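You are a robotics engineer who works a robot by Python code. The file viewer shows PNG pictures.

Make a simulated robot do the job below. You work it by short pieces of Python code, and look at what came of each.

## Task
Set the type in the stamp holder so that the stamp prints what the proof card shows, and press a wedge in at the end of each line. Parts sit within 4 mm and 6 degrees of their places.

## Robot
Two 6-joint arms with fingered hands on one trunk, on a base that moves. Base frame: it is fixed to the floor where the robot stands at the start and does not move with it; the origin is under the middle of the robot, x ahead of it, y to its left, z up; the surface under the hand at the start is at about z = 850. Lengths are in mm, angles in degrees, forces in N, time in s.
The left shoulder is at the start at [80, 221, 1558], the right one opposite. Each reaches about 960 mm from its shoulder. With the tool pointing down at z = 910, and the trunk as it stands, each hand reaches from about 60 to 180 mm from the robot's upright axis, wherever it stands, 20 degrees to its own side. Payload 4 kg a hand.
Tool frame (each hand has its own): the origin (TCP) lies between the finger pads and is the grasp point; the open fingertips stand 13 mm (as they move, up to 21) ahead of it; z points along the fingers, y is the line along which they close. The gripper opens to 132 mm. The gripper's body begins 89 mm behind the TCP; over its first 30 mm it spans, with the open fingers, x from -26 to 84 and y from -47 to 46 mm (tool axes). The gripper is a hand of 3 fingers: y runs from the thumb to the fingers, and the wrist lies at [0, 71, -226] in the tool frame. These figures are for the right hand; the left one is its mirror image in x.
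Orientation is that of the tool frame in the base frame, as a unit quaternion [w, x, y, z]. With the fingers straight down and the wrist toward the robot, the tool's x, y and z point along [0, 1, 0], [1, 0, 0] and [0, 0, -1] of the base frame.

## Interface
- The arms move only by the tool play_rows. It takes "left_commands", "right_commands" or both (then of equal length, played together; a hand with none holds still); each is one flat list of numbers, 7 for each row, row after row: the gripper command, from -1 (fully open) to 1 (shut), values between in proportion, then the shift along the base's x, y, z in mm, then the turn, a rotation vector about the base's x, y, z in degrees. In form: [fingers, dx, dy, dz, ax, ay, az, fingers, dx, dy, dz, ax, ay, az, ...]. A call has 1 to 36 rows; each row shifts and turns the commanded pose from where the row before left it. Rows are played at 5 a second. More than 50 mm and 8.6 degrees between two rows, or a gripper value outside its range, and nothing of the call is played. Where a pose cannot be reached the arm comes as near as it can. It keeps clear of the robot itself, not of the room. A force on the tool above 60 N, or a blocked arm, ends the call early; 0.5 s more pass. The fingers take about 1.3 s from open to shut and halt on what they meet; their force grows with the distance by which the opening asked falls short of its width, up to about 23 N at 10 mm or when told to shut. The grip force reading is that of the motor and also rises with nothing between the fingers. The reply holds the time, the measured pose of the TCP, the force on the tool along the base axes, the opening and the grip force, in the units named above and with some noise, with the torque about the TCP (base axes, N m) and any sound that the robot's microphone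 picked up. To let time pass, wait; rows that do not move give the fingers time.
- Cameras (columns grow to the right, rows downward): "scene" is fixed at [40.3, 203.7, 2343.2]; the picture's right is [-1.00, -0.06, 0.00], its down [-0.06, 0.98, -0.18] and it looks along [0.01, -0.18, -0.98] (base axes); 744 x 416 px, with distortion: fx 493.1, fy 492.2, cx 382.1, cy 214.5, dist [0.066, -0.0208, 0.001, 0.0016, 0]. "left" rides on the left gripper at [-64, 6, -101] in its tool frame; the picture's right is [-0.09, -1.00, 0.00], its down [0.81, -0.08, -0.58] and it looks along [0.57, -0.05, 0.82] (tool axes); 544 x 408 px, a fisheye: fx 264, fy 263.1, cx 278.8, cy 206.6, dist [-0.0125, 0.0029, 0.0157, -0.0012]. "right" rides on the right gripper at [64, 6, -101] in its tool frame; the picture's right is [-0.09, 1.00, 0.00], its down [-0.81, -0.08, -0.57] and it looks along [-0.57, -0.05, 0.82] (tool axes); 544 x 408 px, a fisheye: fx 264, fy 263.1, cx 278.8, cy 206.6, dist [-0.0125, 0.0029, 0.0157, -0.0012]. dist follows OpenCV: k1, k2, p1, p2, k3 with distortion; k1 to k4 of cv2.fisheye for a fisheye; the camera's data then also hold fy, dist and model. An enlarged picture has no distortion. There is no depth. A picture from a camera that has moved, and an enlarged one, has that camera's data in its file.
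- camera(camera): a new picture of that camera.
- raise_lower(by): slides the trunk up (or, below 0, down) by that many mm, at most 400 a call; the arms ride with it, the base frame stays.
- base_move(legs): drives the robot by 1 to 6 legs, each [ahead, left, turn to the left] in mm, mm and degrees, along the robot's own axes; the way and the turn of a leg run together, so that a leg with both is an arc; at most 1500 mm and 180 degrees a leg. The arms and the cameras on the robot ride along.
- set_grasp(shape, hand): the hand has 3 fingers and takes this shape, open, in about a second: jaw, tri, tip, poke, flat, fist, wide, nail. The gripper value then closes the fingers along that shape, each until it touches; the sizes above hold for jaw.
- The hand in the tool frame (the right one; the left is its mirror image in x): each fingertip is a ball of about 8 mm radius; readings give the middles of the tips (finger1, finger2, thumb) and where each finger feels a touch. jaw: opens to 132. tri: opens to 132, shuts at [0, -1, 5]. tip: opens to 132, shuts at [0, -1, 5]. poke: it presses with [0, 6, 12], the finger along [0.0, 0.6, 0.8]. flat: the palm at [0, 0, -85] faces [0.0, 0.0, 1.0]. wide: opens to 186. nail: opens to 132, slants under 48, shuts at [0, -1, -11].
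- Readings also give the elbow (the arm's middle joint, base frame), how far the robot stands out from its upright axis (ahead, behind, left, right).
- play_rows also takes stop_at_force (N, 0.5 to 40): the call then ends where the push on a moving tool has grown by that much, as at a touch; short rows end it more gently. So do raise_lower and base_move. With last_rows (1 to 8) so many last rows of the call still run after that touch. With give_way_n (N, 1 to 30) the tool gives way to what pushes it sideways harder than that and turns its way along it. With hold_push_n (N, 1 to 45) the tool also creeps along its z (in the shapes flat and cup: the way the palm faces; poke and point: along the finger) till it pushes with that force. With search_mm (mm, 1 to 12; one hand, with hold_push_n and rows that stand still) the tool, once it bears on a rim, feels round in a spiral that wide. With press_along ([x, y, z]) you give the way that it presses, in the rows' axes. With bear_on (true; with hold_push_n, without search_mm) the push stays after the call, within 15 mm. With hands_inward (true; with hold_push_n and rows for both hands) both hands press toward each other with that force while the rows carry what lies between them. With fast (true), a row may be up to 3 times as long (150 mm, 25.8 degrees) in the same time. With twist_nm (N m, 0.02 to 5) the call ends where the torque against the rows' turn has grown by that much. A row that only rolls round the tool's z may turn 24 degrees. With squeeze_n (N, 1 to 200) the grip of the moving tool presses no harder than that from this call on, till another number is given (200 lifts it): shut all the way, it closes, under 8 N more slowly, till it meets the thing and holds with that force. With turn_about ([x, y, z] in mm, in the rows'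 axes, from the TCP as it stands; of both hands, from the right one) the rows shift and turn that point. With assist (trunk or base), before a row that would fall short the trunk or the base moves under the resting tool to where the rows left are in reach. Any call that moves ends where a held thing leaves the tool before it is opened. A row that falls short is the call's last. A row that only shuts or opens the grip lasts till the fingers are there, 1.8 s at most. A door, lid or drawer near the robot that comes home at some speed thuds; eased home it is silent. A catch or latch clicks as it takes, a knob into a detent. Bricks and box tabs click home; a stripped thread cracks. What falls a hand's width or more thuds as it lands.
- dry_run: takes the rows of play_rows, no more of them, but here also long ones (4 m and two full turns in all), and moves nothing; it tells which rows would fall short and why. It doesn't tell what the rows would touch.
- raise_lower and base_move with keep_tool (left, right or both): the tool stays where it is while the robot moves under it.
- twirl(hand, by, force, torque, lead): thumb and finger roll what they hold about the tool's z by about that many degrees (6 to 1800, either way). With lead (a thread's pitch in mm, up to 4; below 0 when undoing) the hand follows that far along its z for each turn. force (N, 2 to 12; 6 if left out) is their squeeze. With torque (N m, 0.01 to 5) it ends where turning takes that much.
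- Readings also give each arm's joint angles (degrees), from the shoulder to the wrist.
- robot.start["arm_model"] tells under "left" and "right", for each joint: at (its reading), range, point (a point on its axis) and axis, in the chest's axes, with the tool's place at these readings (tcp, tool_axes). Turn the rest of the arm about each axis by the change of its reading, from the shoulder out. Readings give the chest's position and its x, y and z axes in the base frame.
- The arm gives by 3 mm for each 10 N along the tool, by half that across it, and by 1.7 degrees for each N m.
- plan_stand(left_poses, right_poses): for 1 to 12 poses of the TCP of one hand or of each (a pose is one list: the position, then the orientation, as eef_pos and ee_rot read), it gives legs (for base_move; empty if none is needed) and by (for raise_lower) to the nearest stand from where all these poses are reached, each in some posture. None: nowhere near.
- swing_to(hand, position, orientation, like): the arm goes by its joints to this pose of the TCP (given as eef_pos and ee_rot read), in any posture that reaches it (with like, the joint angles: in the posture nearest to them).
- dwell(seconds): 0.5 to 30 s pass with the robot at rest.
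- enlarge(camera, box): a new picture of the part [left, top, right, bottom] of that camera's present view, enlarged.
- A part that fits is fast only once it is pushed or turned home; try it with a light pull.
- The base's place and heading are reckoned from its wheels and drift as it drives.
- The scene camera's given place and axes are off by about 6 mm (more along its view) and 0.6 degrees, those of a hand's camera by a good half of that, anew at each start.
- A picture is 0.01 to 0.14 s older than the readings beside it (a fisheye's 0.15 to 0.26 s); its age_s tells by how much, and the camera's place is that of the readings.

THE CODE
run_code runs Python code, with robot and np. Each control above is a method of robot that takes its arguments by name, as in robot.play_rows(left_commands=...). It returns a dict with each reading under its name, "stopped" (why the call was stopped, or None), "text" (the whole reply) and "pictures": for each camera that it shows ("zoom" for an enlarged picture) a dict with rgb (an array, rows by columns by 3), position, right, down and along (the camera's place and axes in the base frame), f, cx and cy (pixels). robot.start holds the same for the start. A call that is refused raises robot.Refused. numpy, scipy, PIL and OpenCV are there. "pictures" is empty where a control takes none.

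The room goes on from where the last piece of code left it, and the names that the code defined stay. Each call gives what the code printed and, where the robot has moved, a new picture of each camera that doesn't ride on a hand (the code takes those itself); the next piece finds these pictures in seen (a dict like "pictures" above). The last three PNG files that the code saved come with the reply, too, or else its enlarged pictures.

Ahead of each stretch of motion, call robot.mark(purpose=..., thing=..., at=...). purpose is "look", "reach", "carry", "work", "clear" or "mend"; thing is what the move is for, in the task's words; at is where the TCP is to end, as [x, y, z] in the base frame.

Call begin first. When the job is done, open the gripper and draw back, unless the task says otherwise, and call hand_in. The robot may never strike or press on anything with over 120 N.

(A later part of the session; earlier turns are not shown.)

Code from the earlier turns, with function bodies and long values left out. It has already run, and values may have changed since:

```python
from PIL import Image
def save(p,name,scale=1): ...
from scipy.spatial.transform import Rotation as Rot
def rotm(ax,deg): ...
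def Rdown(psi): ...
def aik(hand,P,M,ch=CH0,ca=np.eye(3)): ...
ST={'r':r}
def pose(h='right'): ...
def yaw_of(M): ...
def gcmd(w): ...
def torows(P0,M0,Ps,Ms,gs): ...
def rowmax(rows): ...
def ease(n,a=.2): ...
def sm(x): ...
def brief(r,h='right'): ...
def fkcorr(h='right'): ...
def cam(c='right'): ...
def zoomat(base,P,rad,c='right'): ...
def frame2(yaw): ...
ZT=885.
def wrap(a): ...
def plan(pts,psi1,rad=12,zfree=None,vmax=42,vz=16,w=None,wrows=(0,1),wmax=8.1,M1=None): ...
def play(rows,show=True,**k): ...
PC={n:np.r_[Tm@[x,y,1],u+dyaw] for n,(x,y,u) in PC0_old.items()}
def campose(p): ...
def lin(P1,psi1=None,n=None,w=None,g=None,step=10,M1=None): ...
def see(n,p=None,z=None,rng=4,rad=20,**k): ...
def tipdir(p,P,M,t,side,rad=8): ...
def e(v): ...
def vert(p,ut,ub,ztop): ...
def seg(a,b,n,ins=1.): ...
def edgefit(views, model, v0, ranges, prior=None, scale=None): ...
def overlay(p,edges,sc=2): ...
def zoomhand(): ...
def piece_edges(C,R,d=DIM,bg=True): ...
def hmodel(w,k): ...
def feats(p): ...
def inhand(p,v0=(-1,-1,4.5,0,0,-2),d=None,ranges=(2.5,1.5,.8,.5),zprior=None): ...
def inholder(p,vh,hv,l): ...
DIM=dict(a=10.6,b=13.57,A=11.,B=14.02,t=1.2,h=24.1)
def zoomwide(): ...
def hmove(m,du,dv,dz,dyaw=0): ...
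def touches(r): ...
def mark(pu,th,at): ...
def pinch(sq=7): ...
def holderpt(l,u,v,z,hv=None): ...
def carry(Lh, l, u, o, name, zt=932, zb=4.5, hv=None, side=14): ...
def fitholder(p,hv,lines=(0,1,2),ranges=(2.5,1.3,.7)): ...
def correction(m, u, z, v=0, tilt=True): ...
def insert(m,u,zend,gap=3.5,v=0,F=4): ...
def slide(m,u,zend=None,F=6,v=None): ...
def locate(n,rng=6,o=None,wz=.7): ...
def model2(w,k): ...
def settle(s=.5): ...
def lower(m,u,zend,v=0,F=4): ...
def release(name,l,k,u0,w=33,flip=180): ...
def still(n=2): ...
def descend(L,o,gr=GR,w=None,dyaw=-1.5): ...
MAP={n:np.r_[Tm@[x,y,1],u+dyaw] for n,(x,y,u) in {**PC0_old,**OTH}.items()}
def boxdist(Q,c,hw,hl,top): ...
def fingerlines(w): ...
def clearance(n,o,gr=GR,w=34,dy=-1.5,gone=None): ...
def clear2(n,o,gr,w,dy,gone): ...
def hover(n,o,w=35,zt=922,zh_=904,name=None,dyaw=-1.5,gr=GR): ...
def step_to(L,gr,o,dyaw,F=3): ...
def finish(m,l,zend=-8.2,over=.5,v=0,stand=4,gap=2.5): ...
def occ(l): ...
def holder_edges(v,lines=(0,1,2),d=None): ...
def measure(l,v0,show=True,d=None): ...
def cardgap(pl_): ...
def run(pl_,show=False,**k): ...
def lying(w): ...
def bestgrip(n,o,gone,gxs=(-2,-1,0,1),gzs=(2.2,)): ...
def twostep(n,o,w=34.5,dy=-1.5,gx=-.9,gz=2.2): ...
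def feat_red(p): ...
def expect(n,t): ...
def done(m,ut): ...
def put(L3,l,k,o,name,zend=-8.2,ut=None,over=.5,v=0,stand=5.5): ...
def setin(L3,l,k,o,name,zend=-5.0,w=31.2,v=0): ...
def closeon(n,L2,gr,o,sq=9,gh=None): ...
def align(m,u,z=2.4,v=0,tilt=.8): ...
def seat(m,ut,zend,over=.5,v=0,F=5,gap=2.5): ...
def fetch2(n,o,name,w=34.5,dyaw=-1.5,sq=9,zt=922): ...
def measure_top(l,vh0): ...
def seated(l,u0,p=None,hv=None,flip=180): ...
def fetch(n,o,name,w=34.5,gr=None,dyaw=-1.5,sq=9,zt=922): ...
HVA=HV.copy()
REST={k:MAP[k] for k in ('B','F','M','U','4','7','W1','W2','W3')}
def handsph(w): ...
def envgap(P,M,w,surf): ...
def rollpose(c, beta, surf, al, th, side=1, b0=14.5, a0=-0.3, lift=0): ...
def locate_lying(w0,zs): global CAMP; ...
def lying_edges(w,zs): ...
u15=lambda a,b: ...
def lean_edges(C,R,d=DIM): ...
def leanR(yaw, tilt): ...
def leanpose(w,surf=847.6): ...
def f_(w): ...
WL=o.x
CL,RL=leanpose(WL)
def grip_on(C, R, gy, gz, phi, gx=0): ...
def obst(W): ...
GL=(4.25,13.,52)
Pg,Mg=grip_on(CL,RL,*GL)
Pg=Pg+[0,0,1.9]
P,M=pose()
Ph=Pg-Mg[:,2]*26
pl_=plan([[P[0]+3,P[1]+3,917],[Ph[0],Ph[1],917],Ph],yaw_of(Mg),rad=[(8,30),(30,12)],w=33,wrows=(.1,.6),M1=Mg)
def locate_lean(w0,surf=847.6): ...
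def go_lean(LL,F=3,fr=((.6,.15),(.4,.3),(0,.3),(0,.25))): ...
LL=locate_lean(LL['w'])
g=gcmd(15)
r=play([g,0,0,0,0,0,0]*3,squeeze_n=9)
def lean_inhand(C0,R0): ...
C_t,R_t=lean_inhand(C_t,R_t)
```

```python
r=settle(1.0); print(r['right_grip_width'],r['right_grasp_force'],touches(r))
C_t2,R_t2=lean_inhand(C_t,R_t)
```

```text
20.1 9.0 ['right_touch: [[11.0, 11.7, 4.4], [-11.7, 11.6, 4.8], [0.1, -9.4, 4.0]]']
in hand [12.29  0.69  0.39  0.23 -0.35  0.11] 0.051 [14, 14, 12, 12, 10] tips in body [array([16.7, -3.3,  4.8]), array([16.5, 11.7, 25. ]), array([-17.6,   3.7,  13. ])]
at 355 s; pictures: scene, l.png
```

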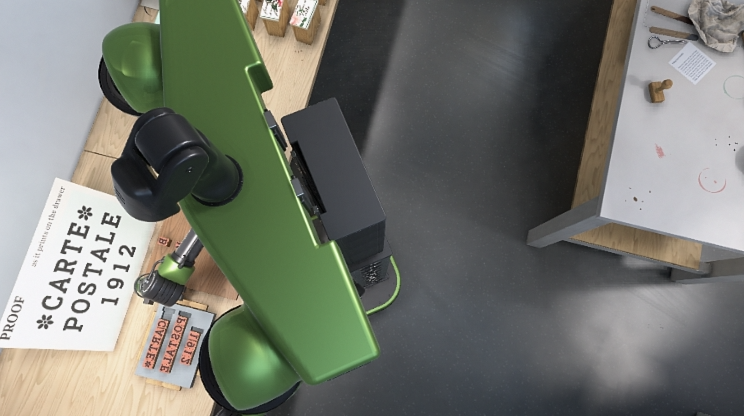

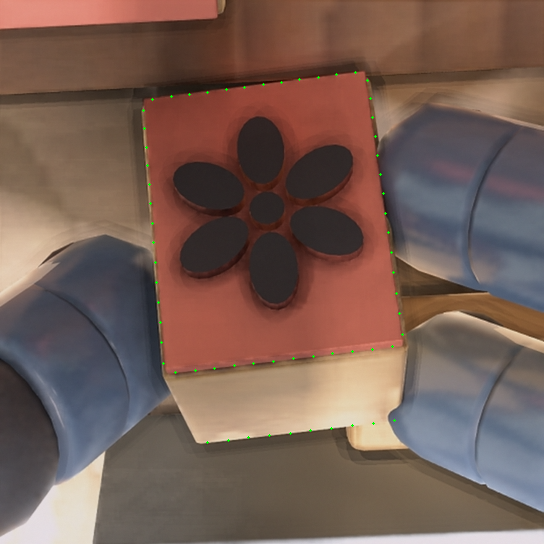

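```python
C2,R2=leanpose([560,138,80,26],859.3); M2=R2@R_t2.T; P2=C2-M2@C_t2; P,M=pose()
S=handsph(19); W=P2+S[:,:3]@M2.T; print('tip gap',(W[:,2]-1.9-S[:,3]-859.3).min(),envgap(P2,M2,34,859.3),P2,yaw_of(M2),aik('right',P2,M2,*fkcorr()))
mark('mend','type flower',P2)
pl_=plan([P+[0,0,24],[595,188,903],P2+[0,0,16],P2+[0,0,4]],yaw_of(M2),rad=[(10,20),(25,25),(20,8)],M1=M2,vmax=16,vz=8,zfree=897)
cor=np.array([[i*11,j*14,k] for i in(1,-1) for j in(1,-1) for k in (0,25.7)]); Pp,Mp=pose(); 
for row in np.array(pl_['rows']).reshape(-1,7):
    Pp=Pp+row[1:4]; Mp=Rot.from_rotvec(np.radians(row[4:])).as_matrix()@Mp; Wc=Pp+(C_t2+cor@R_t2.T)@Mp.T
    print(Pp.round(0),round(np.linalg.norm(row[4:]),1),'low',Wc[:,2].min().round(1),'F',boxdist(Wc,REST['F'],11.1,14,886.5).min().round(0),envgap(Pp,Mp,19,859.3).round(0))
```

```text
tip gap 3.846510712144095 [ 21.39 134.7   19.75] [563.07 148.88 883.09] 167.57349372513977 [ -45.21    3.97   75.59  -42.53  -97.6  -103.72]
[637. 196. 881.] 0.0 low 853.1 F 14.0 [20. 86. 23.]
[637. 196. 888.] 0.0 low 860.6 F 14.0 [20. 90. 30.]
[636. 196. 896.] 0.2 low 868.4 F 14.0 [20. 95. 38.]
[626. 194. 901.] 3.4 low 873.9 F 10.0 [ 22. 106.  44.]
[611. 191. 902.] 5.1 low 875.2 F 17.0 [ 18. 119.  45.]
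[597. 184. 902.] 5.1 low 875.5 F 30.0 [ 19. 129.  43.]
[584. 175. 902.] 5.1 low 875.4 F 40.0 [ 24. 137.  41.]
[574. 163. 900.] 5.1 low 875.0 F 48.0 [ 29. 143.  39.]
[566. 152. 897.] 4.5 low 872.5 F 55.0 [ 32. 146.  34.]
[563. 149. 890.] 0.8 low 865.7 F 57.0 [ 31. 145.  27.]
[563. 149. 887.] 0.0 low 862.7 F 57.0 [ 30. 143.  24.]
at 355 s; pictures: none, as the robot has not moved
```

```python
r=run(pl_); print(r['stopped'],r['right_grip_width'],r['right_grasp_force'],touches(r))
if r['stopped'] is None and r['right_grasp_force']>5:
    r=play([ST['g'],0,0,-1.7,0,0,0]*2,stop_at_force=2); settle()
    C_t3,R_t3=lean_inhand(C_t2,R_t2); P,M=pose(); Wc=P+(C_t3+cor@R_t3.T)@M.T; print('low',Wc[:,2].min(),'tilt',np.degrees(np.arccos(-(M@R_t3)[2,2])),ST['r']['right_mean force'])
    save(cam(),'h.png',2)
```

```text
None 20.1 9.0 ['right_touch: [[10.9, 11.3, 5.2], [-10.9, 11.7, 5.1], [0.1, -10.3, 3.8]]']
t 359.6 stop stopped in row 2 (right hand): the force on the tool changed by as much as was asked; the commanded pose now lies on the row's line, as far along as the tool got pos [565.2, 148.7, 883.7] yaw 167.8 zax [-0.092, -0.418, -0.904] F [-0.4, 0.6, 1.1] w 20.0 gf 8.9 q [-45.4, 3.9, 0.0, 76.0, -42.4, -98.1, -103.9] tips [[12.2, 17.3, 4.4], [-12.0, 18.4, 3.7], [-0.1, -16.1, 4.3]]
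in hand [12.33  0.12  0.28 -1.83  0.2   0.1 ] 0.034 [14, 14, 12, 12, 10] tips in body [array([17.1, -3.7,  5.2]), array([17.4, 12.1, 23.6]), array([-16.7,   3.6,  13.6])]
low 859.3249715551772 tilt 25.77922989312087 [-0.1, -0.06, 0.33]
at 360 s; pictures: scene, l.png, h.png
```

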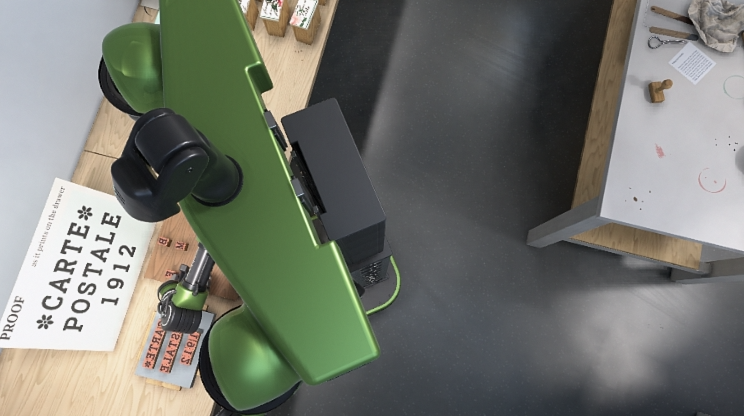

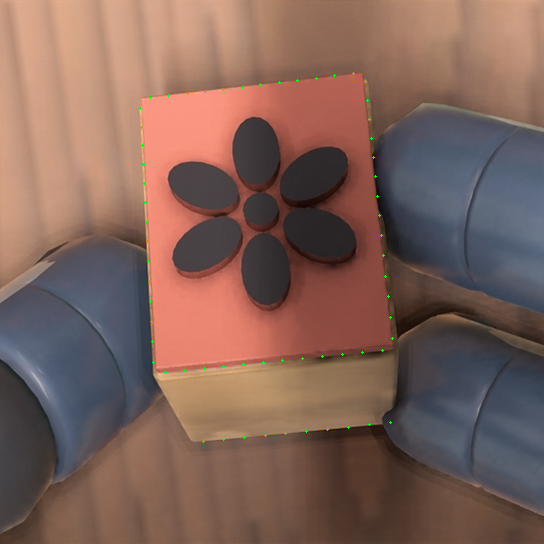

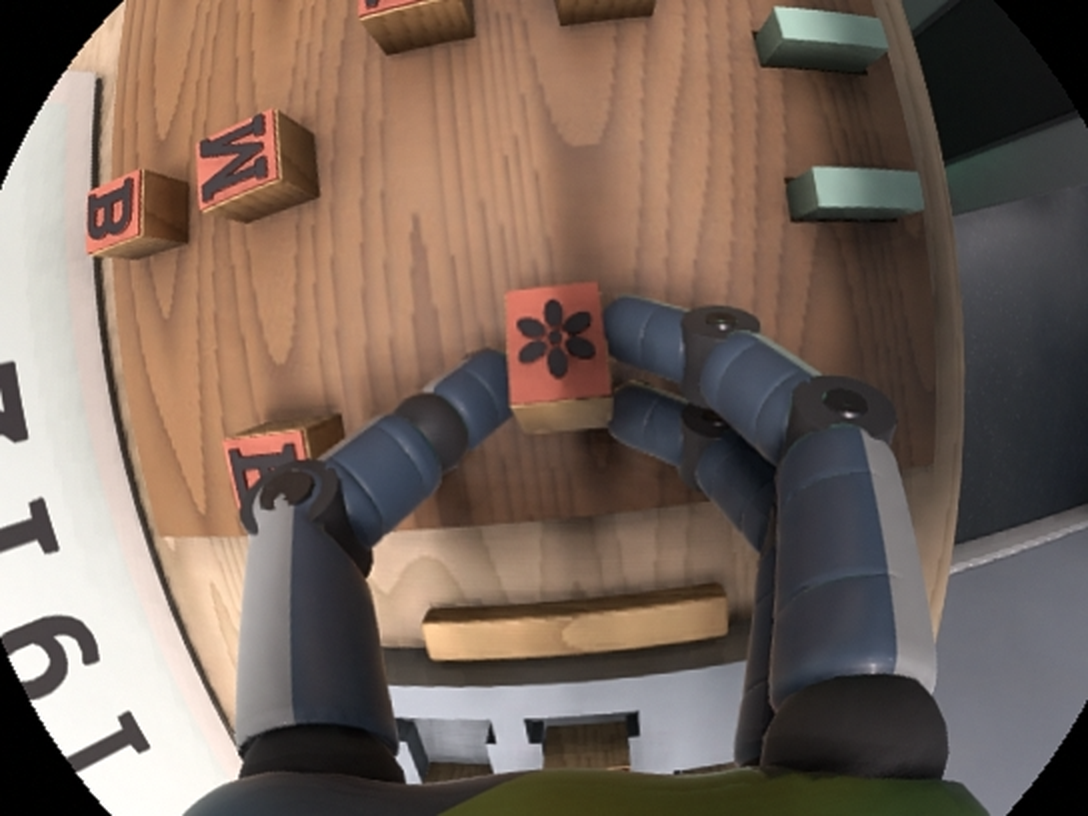

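```python
mark('mend','type flower',pose()[0])
r=play([gcmd(36),0,0,0,0,0,0]*3,show=False); settle(); print(touches(r))
P,M=pose(); C3=P+M@C_t3; R3=M@R_t3; piv=C3+R3@[0,-14,25.7]; f=np.r_[R3[:2,2],0]; f/=np.linalg.norm(f); c=piv+f*14
PC['Fa'][:3]=[c[0],c[1],np.degrees(np.arctan2(f[1],f[0]))]; print(PC['Fa'])
v,sc_,zz=see('Fa',rng=6,rad=26); print(v,sc_); PC['Fa'][:3]=v[:3]; save(zz,'l.png')
```

```text
[]
[563.52 150.39  82.29]
[564.55 150.23  79.16   1.01] 54.88132619351125
at 362 s; pictures: scene, l.png
```

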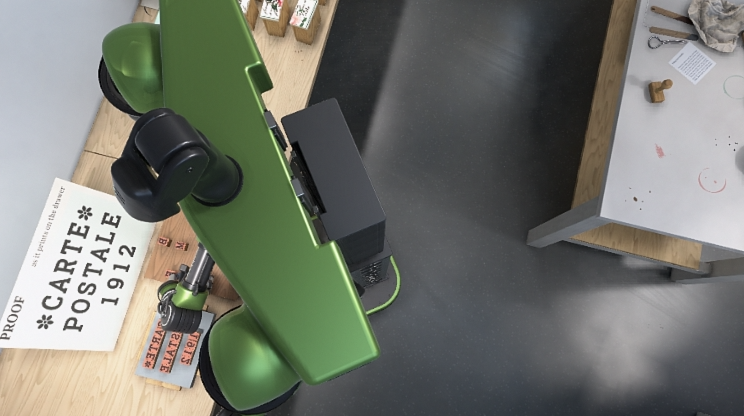

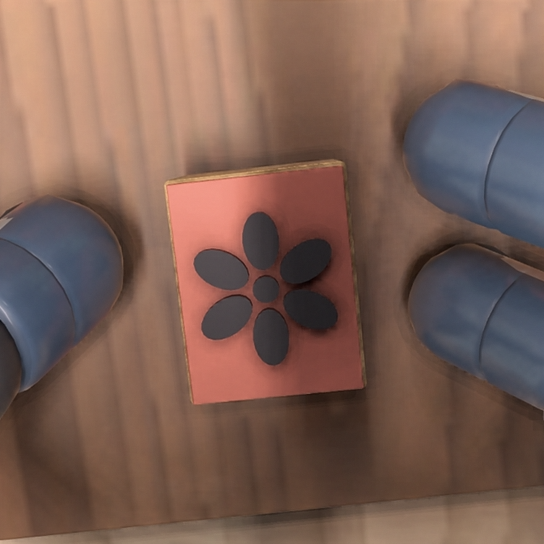

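```python
gr=np.array([-1.1,0,2.0]); psi=PC['Fa'][2]-1.0; Mg=Rdown(psi); Pg=np.array([PC['Fa'][0],PC['Fa'][1],ZT])-Mg@(gr+[0,0,1.5]); P,M=pose(); print(P,Pg)
mark('mend','type flower',Pg)
n=14; s=ease(n,.12); E0=Rot.from_matrix(M@Rdown(yaw_of(M)).T).as_rotvec(); dps=wrap(psi-yaw_of(M))
Ps=[P+(Pg-P)*sm(a*2)+[0,0,3*np.sin(np.pi*a)] for a in s]; Ms=[Rot.from_rotvec(E0*(1-a)).as_matrix()@Rdown(yaw_of(M)+dps*a) for a in s]
ws=[48]*(n-2)+[40,35]; rows=torows(P,M,Ps,Ms,[gcmd(x) for x in ws]); print(rowmax(rows))
for Pp,Mp,x in zip(Ps,Ms,ws):
    S=handsph(x-2); W=Pp+S[:,:3]@Mp.T-[0,0,1.9]; print(Pp.round(0),round(yaw_of(Mp)),(boxdist(W,PC['Fa'],11,14,886.5)-S[:,3]).min().round(1),envgap(Pp,Mp,x,859.3).round(0),(W[:,2]-S[:,3]).min().round(0),aik('right',Pp,Mp,*fkcorr()).round(0))
print(robot.dry_run(right_commands=rows)['text'])
```

```text
[565.1 148.8 883.8] [563.47 150.46 888.5 ]
(14, np.float64(1.8), np.float64(7.56))
[565. 149. 884.] 166 10.0 [ 14. 128.  20.] 864.0 [ -45.    4.   76.  -43.  -99. -102.]
[565. 149. 885.] 160 8.4 [ 16. 131.  20.] 864.0 [ -45.    4.   76.  -43. -101.  -96.]
[565. 149. 887.] 153 6.6 [ 21. 135.  20.] 865.0 [ -45.    4.   76.  -43. -105.  -90.]
[564. 150. 888.] 146 5.5 [ 26. 140.  21.] 866.0 [ -45.    4.   76.  -42. -108.  -83.]
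[564. 150. 890.] 139 5.2 [ 32. 145.  23.] 867.0 [ -44.    4.   77.  -41. -111.  -77.]
[564. 150. 891.] 131 4.7 [ 38. 149.  24.] 869.0 [ -43.    4.   77.  -39. -114.  -70.]
[563. 150. 891.] 124 4.1 [ 42. 153.  25.] 870.0 [ -43.    4.   78.  -37. -116.  -63.]
[563. 150. 891.] 116 4.1 [ 46. 157.  26.] 870.0 [ -42.    4.   79.  -34. -119.  -56.]
[563. 150. 891.] 109 4.6 [ 48. 161.  27.] 871.0 [ -41.    4.   79.  -31. -120.  -49.]
[563. 150. 891.] 101 5.8 [ 50. 164.  28.] 872.0 [ -39.    3.   80.  -27. -122.  -42.]
[563. 150. 890.] 94 6.9 [ 53. 168.  29.] 872.0 [ -38.    3.   81.  -23. -123.  -35.]
[563. 150. 889.] 86 7.6 [ 50. 166.  30.] 873.0 [ -37.    2.   82.  -18. -123.  -28.]
[563. 150. 889.] 80 3.7 [ 46. 163.  31.] 873.0 [ -35.    1.   83.  -14. -123.  -22.]
[563. 150. 888.] 78 1.2 [ 45. 162.  31.] 873.0 [ -35.    1.   84.  -13. -123.  -20.]
right hand would fall short: row 7, 8, 9, 10, 11, 12, 13 (row 7: joint 5 at its end (1 is at the shoulder); short by 1.0 mm and 3.0 degrees; no clear posture reaches the last pose from here; it does with the base 0.0 mm ahead and 200.0 to the left; it does with the tool turned by [15.0, -3.0, 0.0] degrees about the base axes; with assist the robot looks for a place from which the rows are in reach)
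right fingertips at the last pose, as now bent (base frame): [[556.0, 178.0, 884.0], [580.0, 174.0, 883.0], [557.0, 124.0, 885.0]]
at 362 s; pictures: scene
```

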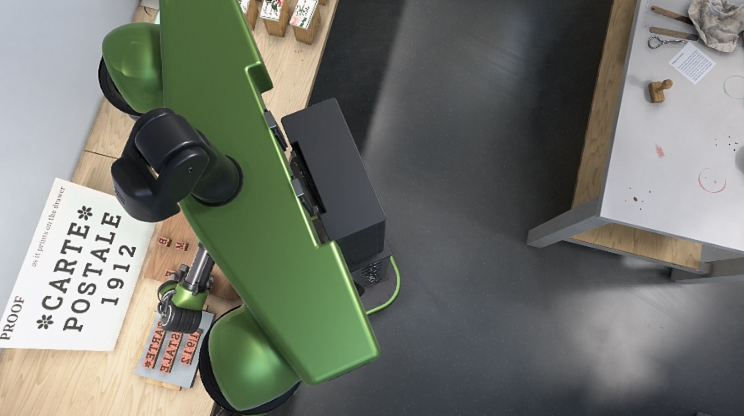

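```python
cc=fkcorr(); P,M=pose(); c=np.array([PC['Fa'][0],PC['Fa'][1],ZT])
for ps_ in (-101,110,120,130,140,150,170): print(ps_,aik('right',Pg,Rdown(ps_),*cc).round(0))
Rb=Rdown(PC['Fa'][2]); print('tips in body',[(Rb.T@(P+M@np.array(t)-[0,0,1.9]-c)).round(1) for t in ([11,17,4.6],[-13,18,4.6],[-1,-16.5,3.8])])
for d in (30,45,55,65,80,90):
    R=rotm([0,0,1],d); P2=c+R@(P-c); print(d,aik('right',P2,R@M,*cc).round(0),envgap(P2,R@M,48,859.3).round(0))
```

```text
-101 [-25. -19. 103.  23. -49. 143.]
110 [ -40.   -2.   87.  -29. -114.  -48.]
120 [ -41.   -3.   89.  -33. -109.  -56.]
130 [ -42.   -5.   90.  -36. -104.  -64.]
140 [-43.  -7.  92. -38. -99. -71.]
150 [-44.  -8.  94. -39. -93. -79.]
170 [-44. -12.  97. -40. -80. -94.]
tips in body [array([ 16.5, -12.8,   2.5]), array([17. ,  8.9, 12.8]), array([-17.3,  -2.4,   7. ])]
30 [ -51.   -4.   85.  -47.  -81. -122.] [ 20. 140.  20.]
45 [ -52.   -8.   89.  -47.  -72. -131.] [ 26. 147.  20.]
55 [ -53.  -11.   92.  -46.  -64. -138.] [ 23. 150.  20.]
65 [ -52.  -15.   95.  -44.  -57. -146.] [ 25. 155.  20.]
80 [ -50.  -19.   98.  -37.  -45. -162.] [ 33. 162.  20.]
90 [ -48.  -21.  100.  -28.  -38. -177.] [ 41. 161.  20.]
at 362 s; pictures: none, as the robot has not moved
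```

```python
P,M=pose(); Rb=Rdown(PC['Fa'][2]); f=Rb[:,1]
M1=rotm(np.cross([0,0,1],f),-12)@Rdown(PC['Fa'][2]+90); print('lean of top',-M1[:,2],'now',-M[:,2])
if (-M1[:,2])@f<0: M1=rotm(np.cross([0,0,1],f),12)@Rdown(PC['Fa'][2]+90)
P1=c+[0,0,1.9-8.0]-M1@[-1,0,4.4]
print(P1-P,[(Rb.T@(P1+M1@np.array(t)-[0,0,1.9]-c)).round(1) for t in ([11,17,4.6],[-13,18,4.6],[-1,-16.5,3.8])])
mark('mend','type flower',P1)
g=gcmd(15); r=play(lin(P1,M1=M1,n=2,g=gcmd(32))+[g,0,0,0,0,0,0]*3,squeeze_n=9); print(touches(r))
assert r['right_grasp_force']>7 and r['stopped'] is None
P,M=pose(); n=8; s=ease(n,.15); Ps=[];Ms=[]
for a_ in s:
    R=rotm([0,0,1],55*a_); Ps.append(c+R@(P-c)+[0,0,2.2*min(1,a_*8)*min(1,(1.03-a_)*6)]); Ms.append(R@M)
rows=torows(P,M,Ps,Ms,[g]*n); print(rowmax(rows),robot.dry_run(right_commands=rows)['text'][:80])
r=play(rows); print(touches(r))
PC['Fa'][2]+=55; settle(); v,sc_,zz=see('Fa',rng=5,rad=26); print(v,sc_,ST['r']['right_mean force']); save(zz,'l.png')
```

```text
lean of top [-0.04 -0.2   0.98] now [0.09 0.42 0.9 ]
[-0.57  1.37 -0.39] [array([ 17. , -11.8,   5.7]), array([18. , 11.7, 10.7]), array([-16.5,   0.1,   7.4])]
t 364.4 stop None pos [563.2, 149.7, 882.6] yaw 169.2 zax [-0.039, -0.205, -0.978] F [0.1, 0.0, 0.4] w 20.6 gf 9.1 q [-45.1, -4.5, 0.0, 88.0, -41.2, -89.7, -98.9] tips [[12.1, 16.2, 5.0], [-11.6, 16.8, 4.3], [0.0, -18.3, 2.4]]
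['right_touch: [[12.2, 10.4, 5.6], [-11.4, 10.6, 4.8], [0.0, -11.1, 3.0]]']
(8, np.float64(1.1), np.float64(8.09)) every row is in reach
right fingertips at the last pose, as now bent (base frame
t 366.5 stop None pos [563.8, 149.6, 883.7] yaw -136.0 zax [0.143, -0.147, -0.979] F [-0.6, 0.7, -0.8] w 20.5 gf 8.8 q [-44.5, -16.5, 0.0, 99.0, -32.7, -53.8, -144.0] tips [[12.1, 16.2, 5.0], [-11.6, 16.8, 4.3], [0.0, -18.3, 2.4]]
['right_touch: [[12.4, 10.7, 5.2], [-11.2, 11.2, 5.1], [-0.3, -11.8, 3.6]]']
[562.45 149.41 133.76   1.03] 49.45670985969168 [-0.13, 0.29, 0.25]
at 367 s; pictures: scene, l.png
```

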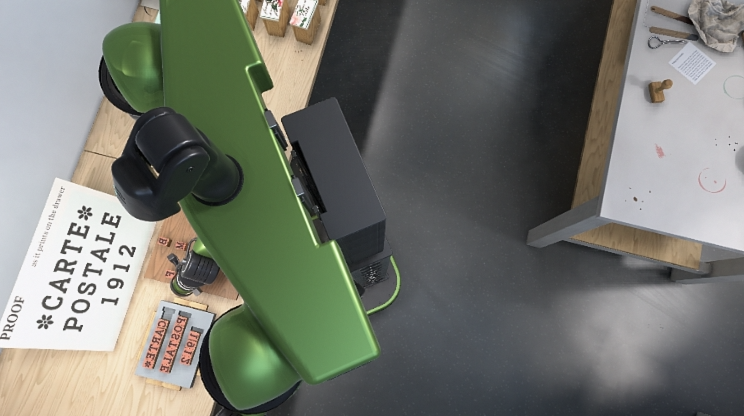

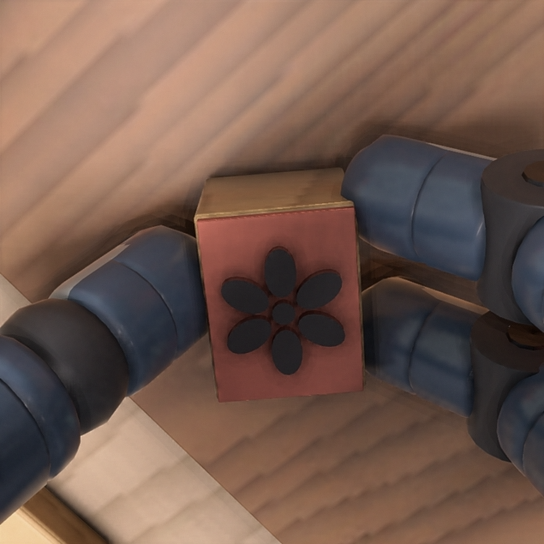

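```python
r=play([ST['g'],0,0,-1.2,0,0,0]+[gcmd(48),0,0,0,0,0,0]*2,show=False); settle()
v,sc_,zz=see('Fa',rng=5,rad=26); print(v,sc_); PC['Fa'][:3]=v[:3]
gr=np.array([-1.1,0,2.0]); psi=PC['Fa'][2]-1.0; Mg=Rdown(psi); Pg=np.array([PC['Fa'][0],PC['Fa'][1],ZT])-Mg@(gr+[0,0,1.0]); P,M=pose(); print(P,Pg)
mark('reach','type flower',Pg)
n=14; s=ease(n,.12); E0=Rot.from_matrix(M@Rdown(yaw_of(M)).T).as_rotvec(); dps=wrap(psi-yaw_of(M))
Ps=[P+(Pg-P)*sm(a*2)+[0,0,2*np.sin(np.pi*a)] for a in s]; Ms=[Rot.from_rotvec(E0*(1-a)).as_matrix()@Rdown(yaw_of(M)+dps*a) for a in s]
ws=[48]*(n-2)+[42,37]; rows=torows(P,M,Ps,Ms,[gcmd(x) for x in ws]); print(rowmax(rows)); cl=[]
for Pp,Mp,x in zip(Ps,Ms,ws):
    S=handsph(x-2); W=Pp+S[:,:3]@Mp.T-[0,0,1.9]; cl.append([(boxdist(W,PC['Fa'],11,14,886.5)-S[:,3]).min(),*envgap(Pp,Mp,x,859.3)])
print(np.min(cl,0)); t=robot.dry_run(right_commands=rows)['text']; print(t[:60]); assert 'short' not in t and np.min(cl)>1.5
r=play(rows); settle(); L2=locate('Fa',4); print(L2['t'],L2['sc'],L2['med'],L2['dz'],wrap(L2['v'][2]-yaw_of(L2['M'])))
```

```text
[563.39 149.44 133.32   1.02] 53.611750257560985
[563.7 148.1 883.5] [562.57 148.7  888.  ]
(14, np.float64(1.5), np.float64(7.49))
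[  2.18  21.99 139.82  23.49]
every row is in reach
right fingertips at the last pose, as 
t 372.4 stop None pos [565.0, 148.6, 888.7] yaw 132.7 zax [0.002, -0.006, -1.0] F [-0.2, -0.1, -1.0] w 36.8 gf 0.1 q [-42.7, -5.4, 0.0, 90.4, -36.3, -103.1, -65.6] tips [[12.3, 27.3, 4.3], [-11.6, 25.9, 4.8], [0.5, -27.0, 3.7]]
[-1.79  0.58  2.56] 47.389737585135826 0.01750738296917138 2.2276040442084195 0.6872968565585325
at 373 s; pictures: scene, l.png
```

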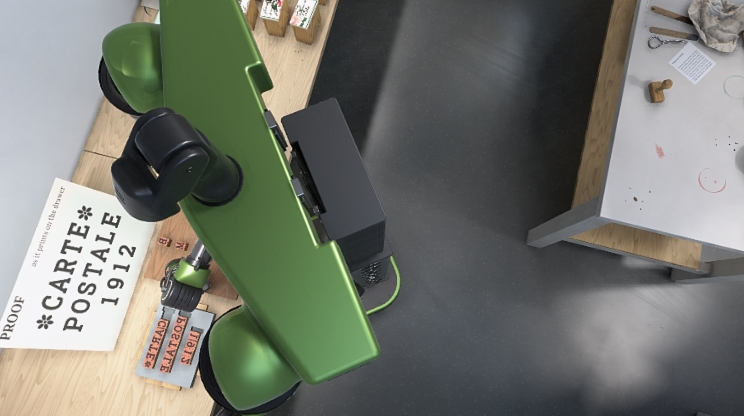

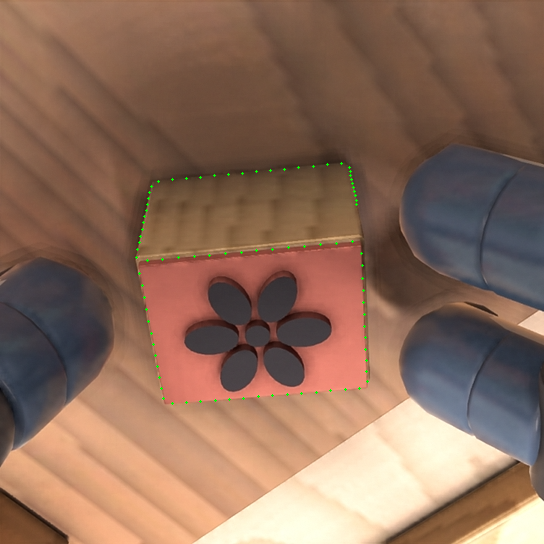

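```python
L3=closeon('Fa',L2,np.array([-1.1,0,1.7]),0); r=settle(); print(r['right_grasp_force'],r['right_grip_width'])
```

```text
held [-1.68  1.45  1.95] 45 0.113 0.8 26.7 8.7 [[12.6, 20.0, 5.7], [-12.3, 21.3, 4.9], [-0.4, -19.1, 3.1]] ['right_touch: [[10.2, 14.9, 3.5], [-11.5, 15.0, 5.6], [0.2, -12.9, 2.4]]']
8.8 26.1
at 375 s; pictures: scene, l.png
```

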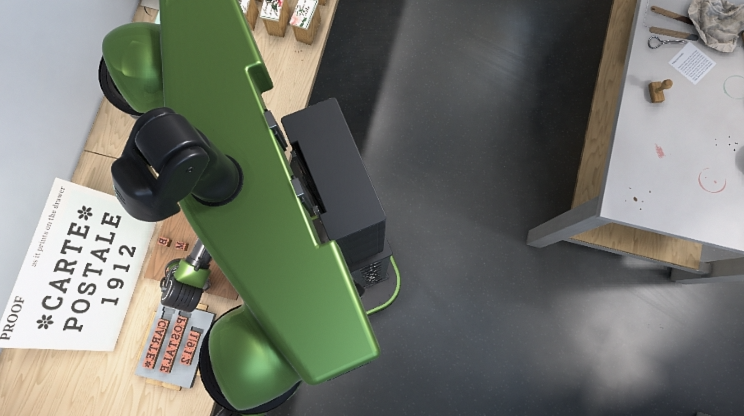

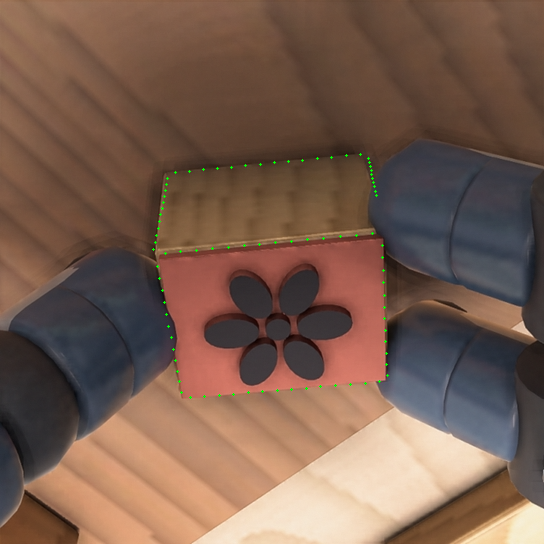

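```python
HV=HVA; L3['v'][2]+=180
def carry(Lh,l,u,o,name,zt=914,zb=4.5,hv=None,side=14):
    dy=wrap(Lh['v'][2]+o-yaw_of(Lh['M'])); psi=HV[3]+o-dy; Mg=Rdown(psi)
    Pg=holderpt(l,u,0,zb+DIM['h'],hv)-Mg@Lh['t']; P,M=pose(); mark('carry',name,Pg-[0,0,zb+10])
    B=frame2(HV[3]); V=Pg+B[0]*side; V[2]=zt
    return plan([[P[0],P[1],zt],V,Pg],psi,rad=[(13,40),(40,8)],zfree=900,vmax=24,vz=10)
pl_=carry(L3,0,151.5,180,'type flower'); print(pl_['Ps'].round(0).tolist(),pl_['dpsi'])
m=put(L3,0,6,180,'type flower',stand=4.5)
```

```text
[[564.0, 150.0, 892.0], [564.0, 150.0, 901.0], [568.0, 155.0, 910.0], [580.0, 171.0, 914.0], [595.0, 189.0, 914.0], [609.0, 207.0, 914.0], [623.0, 225.0, 914.0], [636.0, 243.0, 912.0], [641.0, 255.0, 905.0], [641.0, 259.0, 902.0]] 35.92288532640242
carry rows 10 36
in hand [-1.5   1.25  1.8   1.17  0.43  0.54] 0.024 holder [668.19 409.9  871.51 -10.63] 0.036 88 | bottom [153.     1.28   2.99] top [152.68   0.87  27.45] yaw -1.53
at 378 s; pictures: scene, a.png
```

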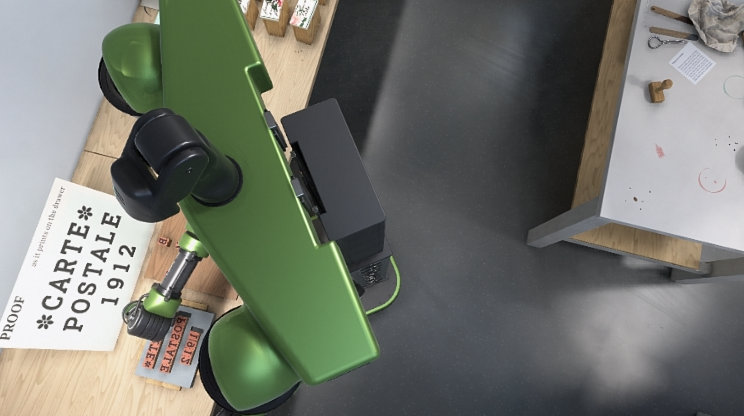

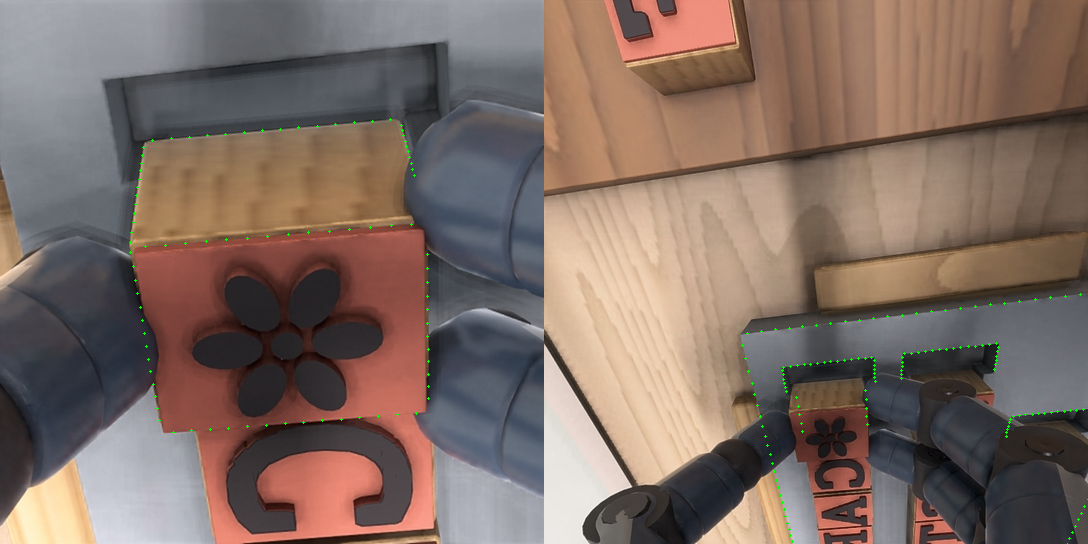

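```python
uf=min(ST['ut'],11.6+22.24*6); m=finish(m,0,zend=-5.0,over=ST['ut']-uf+.25,v=0); print(done(m,uf),uf)
```

```text
align [-0.28  1.82 -0.62] [0.71 0.66 1.54]
in hand [-1.5   1.24  1.78  1.13  0.41  0.48] 0.019 holder [667.15 410.66 871.85 -10.64] 0.053 94 | bottom [149.99  -0.09   2.82] top [150.1   -0.13  27.27] yaw 0.19
seat None [0.1, 0.2, -0.6] ['right_touch: [[11.0, 15.1, 4.8], [-11.1, 15.4, 5.2], [0.3, -12.8, 3.3]]']
in hand [-1.51  0.81  1.83  0.16 -0.51  0.71] 0.022 holder [666.97 411.43 871.49 -10.6 ] 0.042 90 | bottom [145.34  -0.2   -4.95] top [145.81   0.17  19.5 ] yaw -0.08
True 145.04
at 382 s; pictures: scene, a.png
```

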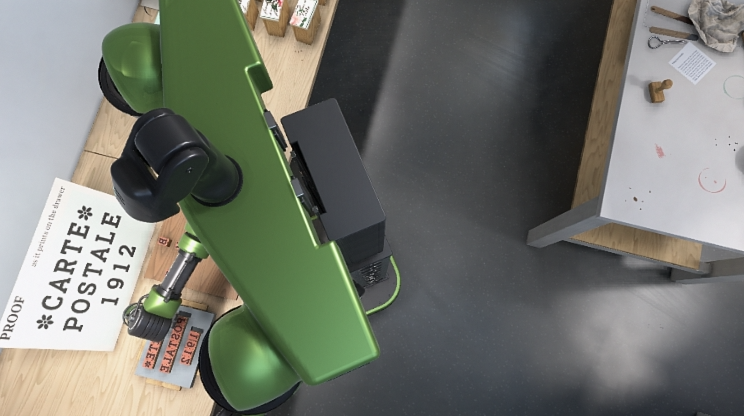

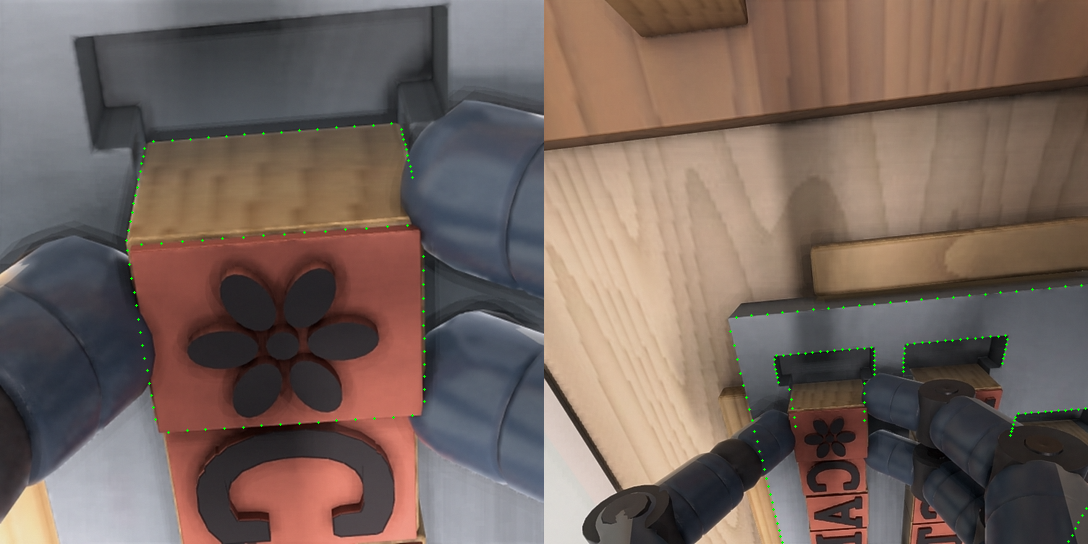

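```python
release('type flower',0,6,uf,w=31.2,flip=180)
p=cam(); hv,_=fitholder(zoomwide(),HV); print(hv)
za=zoomat(p,holderpt(0,164,0,-3,hv),22); save(za,'za.png',1.8)
zb=zoomat(p,holderpt(1,164,0,-3,hv),22); save(zb,'zb.png',1.8); save(p,'h.png',2); HVP=hv
```

```text
released 31.9 [] seated u,v,z,yaw [146.45   0.01  14.     1.23] 0.027
[667.02 411.54 871.45 -10.62  48.5   29.42  12.07 157.5   34.02  90.5 ]
at 383 s; pictures: scene, za.png, zb.png, h.png
```

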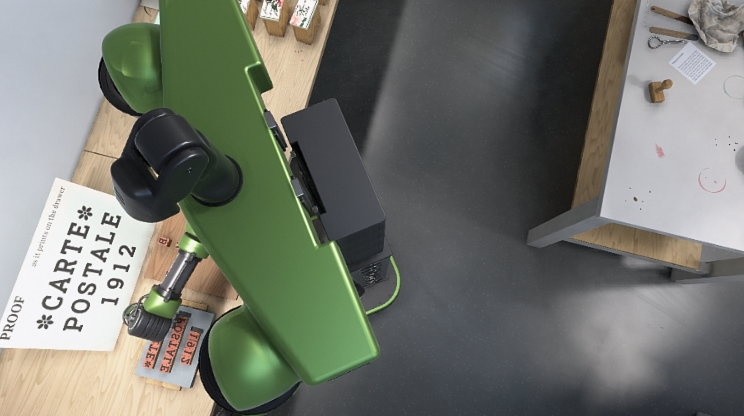

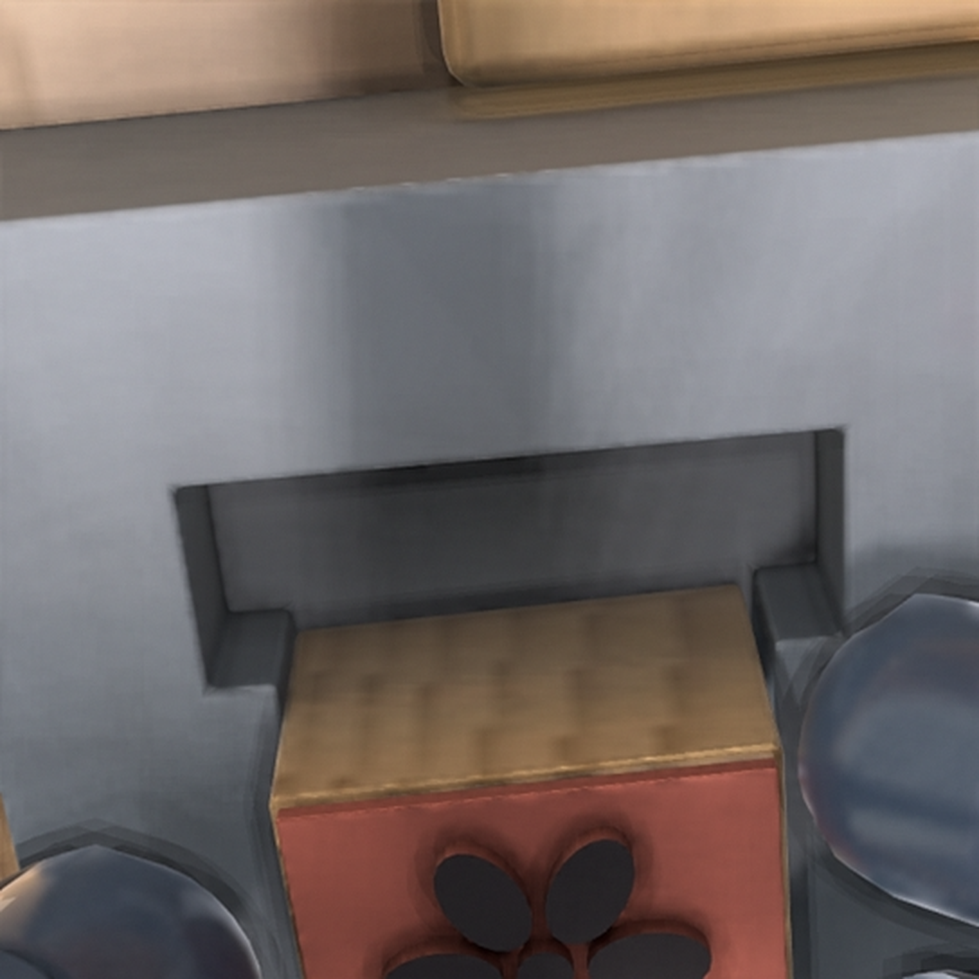

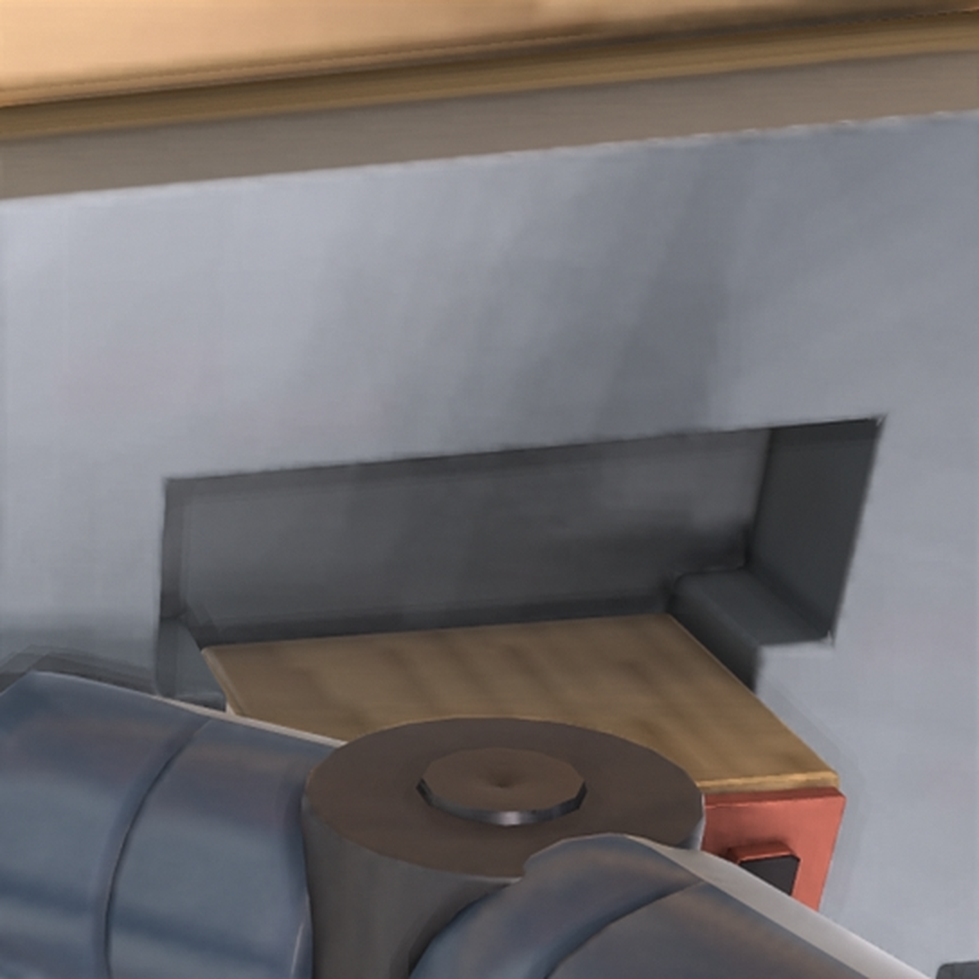

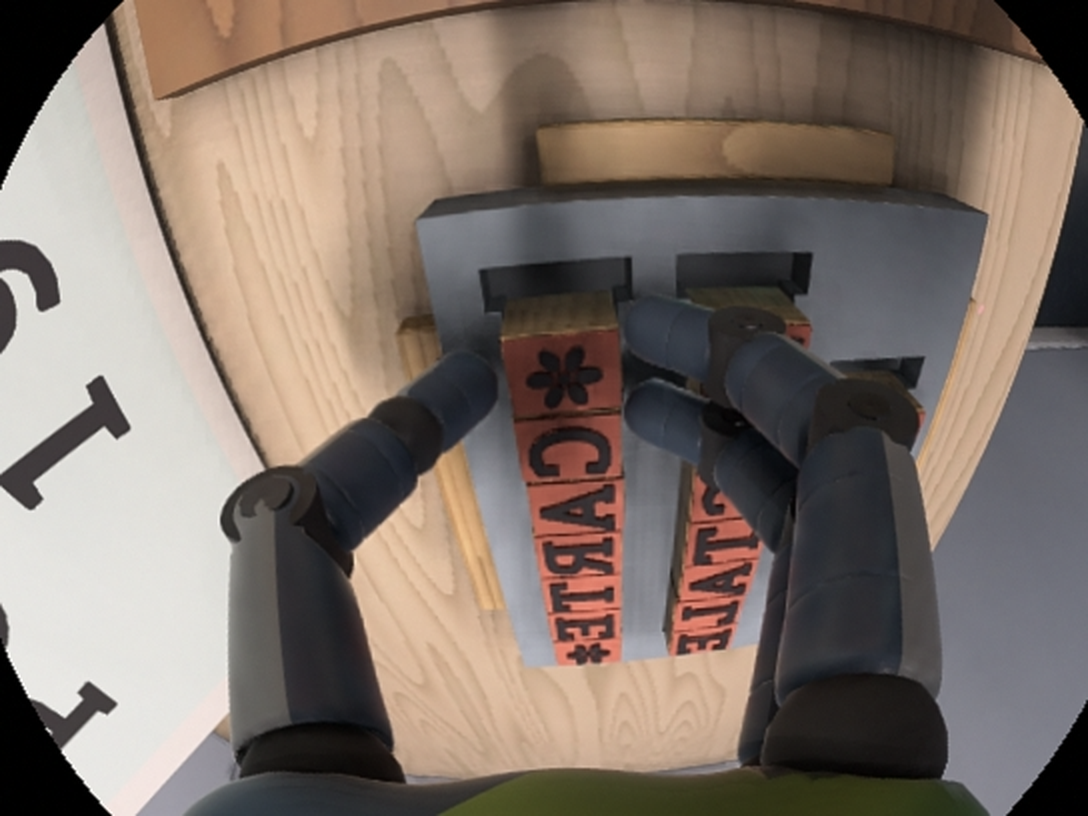

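```python
SK=14.2; WTOP=880.5
def wtool(X,yaw,gz=0.5):
    # tool pose that has the wedge's top centre X between the thumb and finger 2
    M=Rdown(yaw+180+SK); return np.array(X,float)-M@[-7.1,0,gz],M
cc=fkcorr()
for k in ('W1','W2','W3'):
    Pg,Mg=wtool([*MAP[k][:2],WTOP],MAP[k][2]); print(k,Pg,aik('right',Pg,Mg,*cc).round(0))
for l in (0,1,2):
    Pg,Mg=wtool(holderpt(l,97 if l==2 else 164.7,0,25),HV[3]); print(l,Pg,aik('right',Pg,Mg,*cc).round(0))
Pg,Mg=wtool([*MAP['W1'][:2],WTOP],MAP['W1'][2]); P,M=pose()
mark('reach','wedge',Pg)
pl_=plan([[P[0],P[1],918],[Pg[0],Pg[1],918],Pg+[0,0,20]],yaw_of(Mg),rad=[(12,50),(50,12)],w=45,wrows=(.3,.8),zfree=908)
print(pl_['Ps'].round(0).tolist(),pl_['dpsi'])
r=run(pl_); settle(); brief(ST['r']); p=cam(); zz=zoomat(p,[*MAP['W1'][:2],WTOP-8],26); save(zz,'l.png',1.8); save(p,'h.png',2)
```

```text
W1 [471.45 111.58 881.  ] [-62. -23. 104. -41. -80. -88.]
W2 [462.67  62.5  881.  ] [-64. -30. 108. -41. -80. -84.]
W3 [453.71  13.7  881.  ] [-69. -37. 111. -41. -80. -78.]
0 [638.36 240.89 896.5 ] [ -37.    2.   83.  -37.  -68. -111.]
1 [590.67 249.75 896.5 ] [ -44.    1.   85.  -39.  -73. -105.]
2 [549.14 291.73 896.5 ] [-52.   6.  80. -40. -77. -99.]
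[[642.0, 266.0, 899.0], [637.0, 261.0, 913.0], [609.0, 236.0, 918.0], [579.0, 209.0, 918.0], [549.0, 182.0, 918.0], [519.0, 155.0, 918.0], [489.0, 128.0, 917.0], [472.0, 112.0, 907.0], [471.0, 112.0, 901.0]] 13.763480959444848
t 386.6 stop None pos [472.2, 111.6, 901.7] yaw -176.3 zax [0.001, -0.001, -1.0] F [0.4, 0.6, -0.1] w 43.5 gf 0.1 q [-62.2, -23.0, 0.0, 107.3, -40.3, -82.8, -89.8] tips [[12.0, 30.1, 5.2], [-11.2, 30.1, 5.7], [0.2, -32.1, 4.3]]
at 387 s; pictures: scene, l.png, h.png
```

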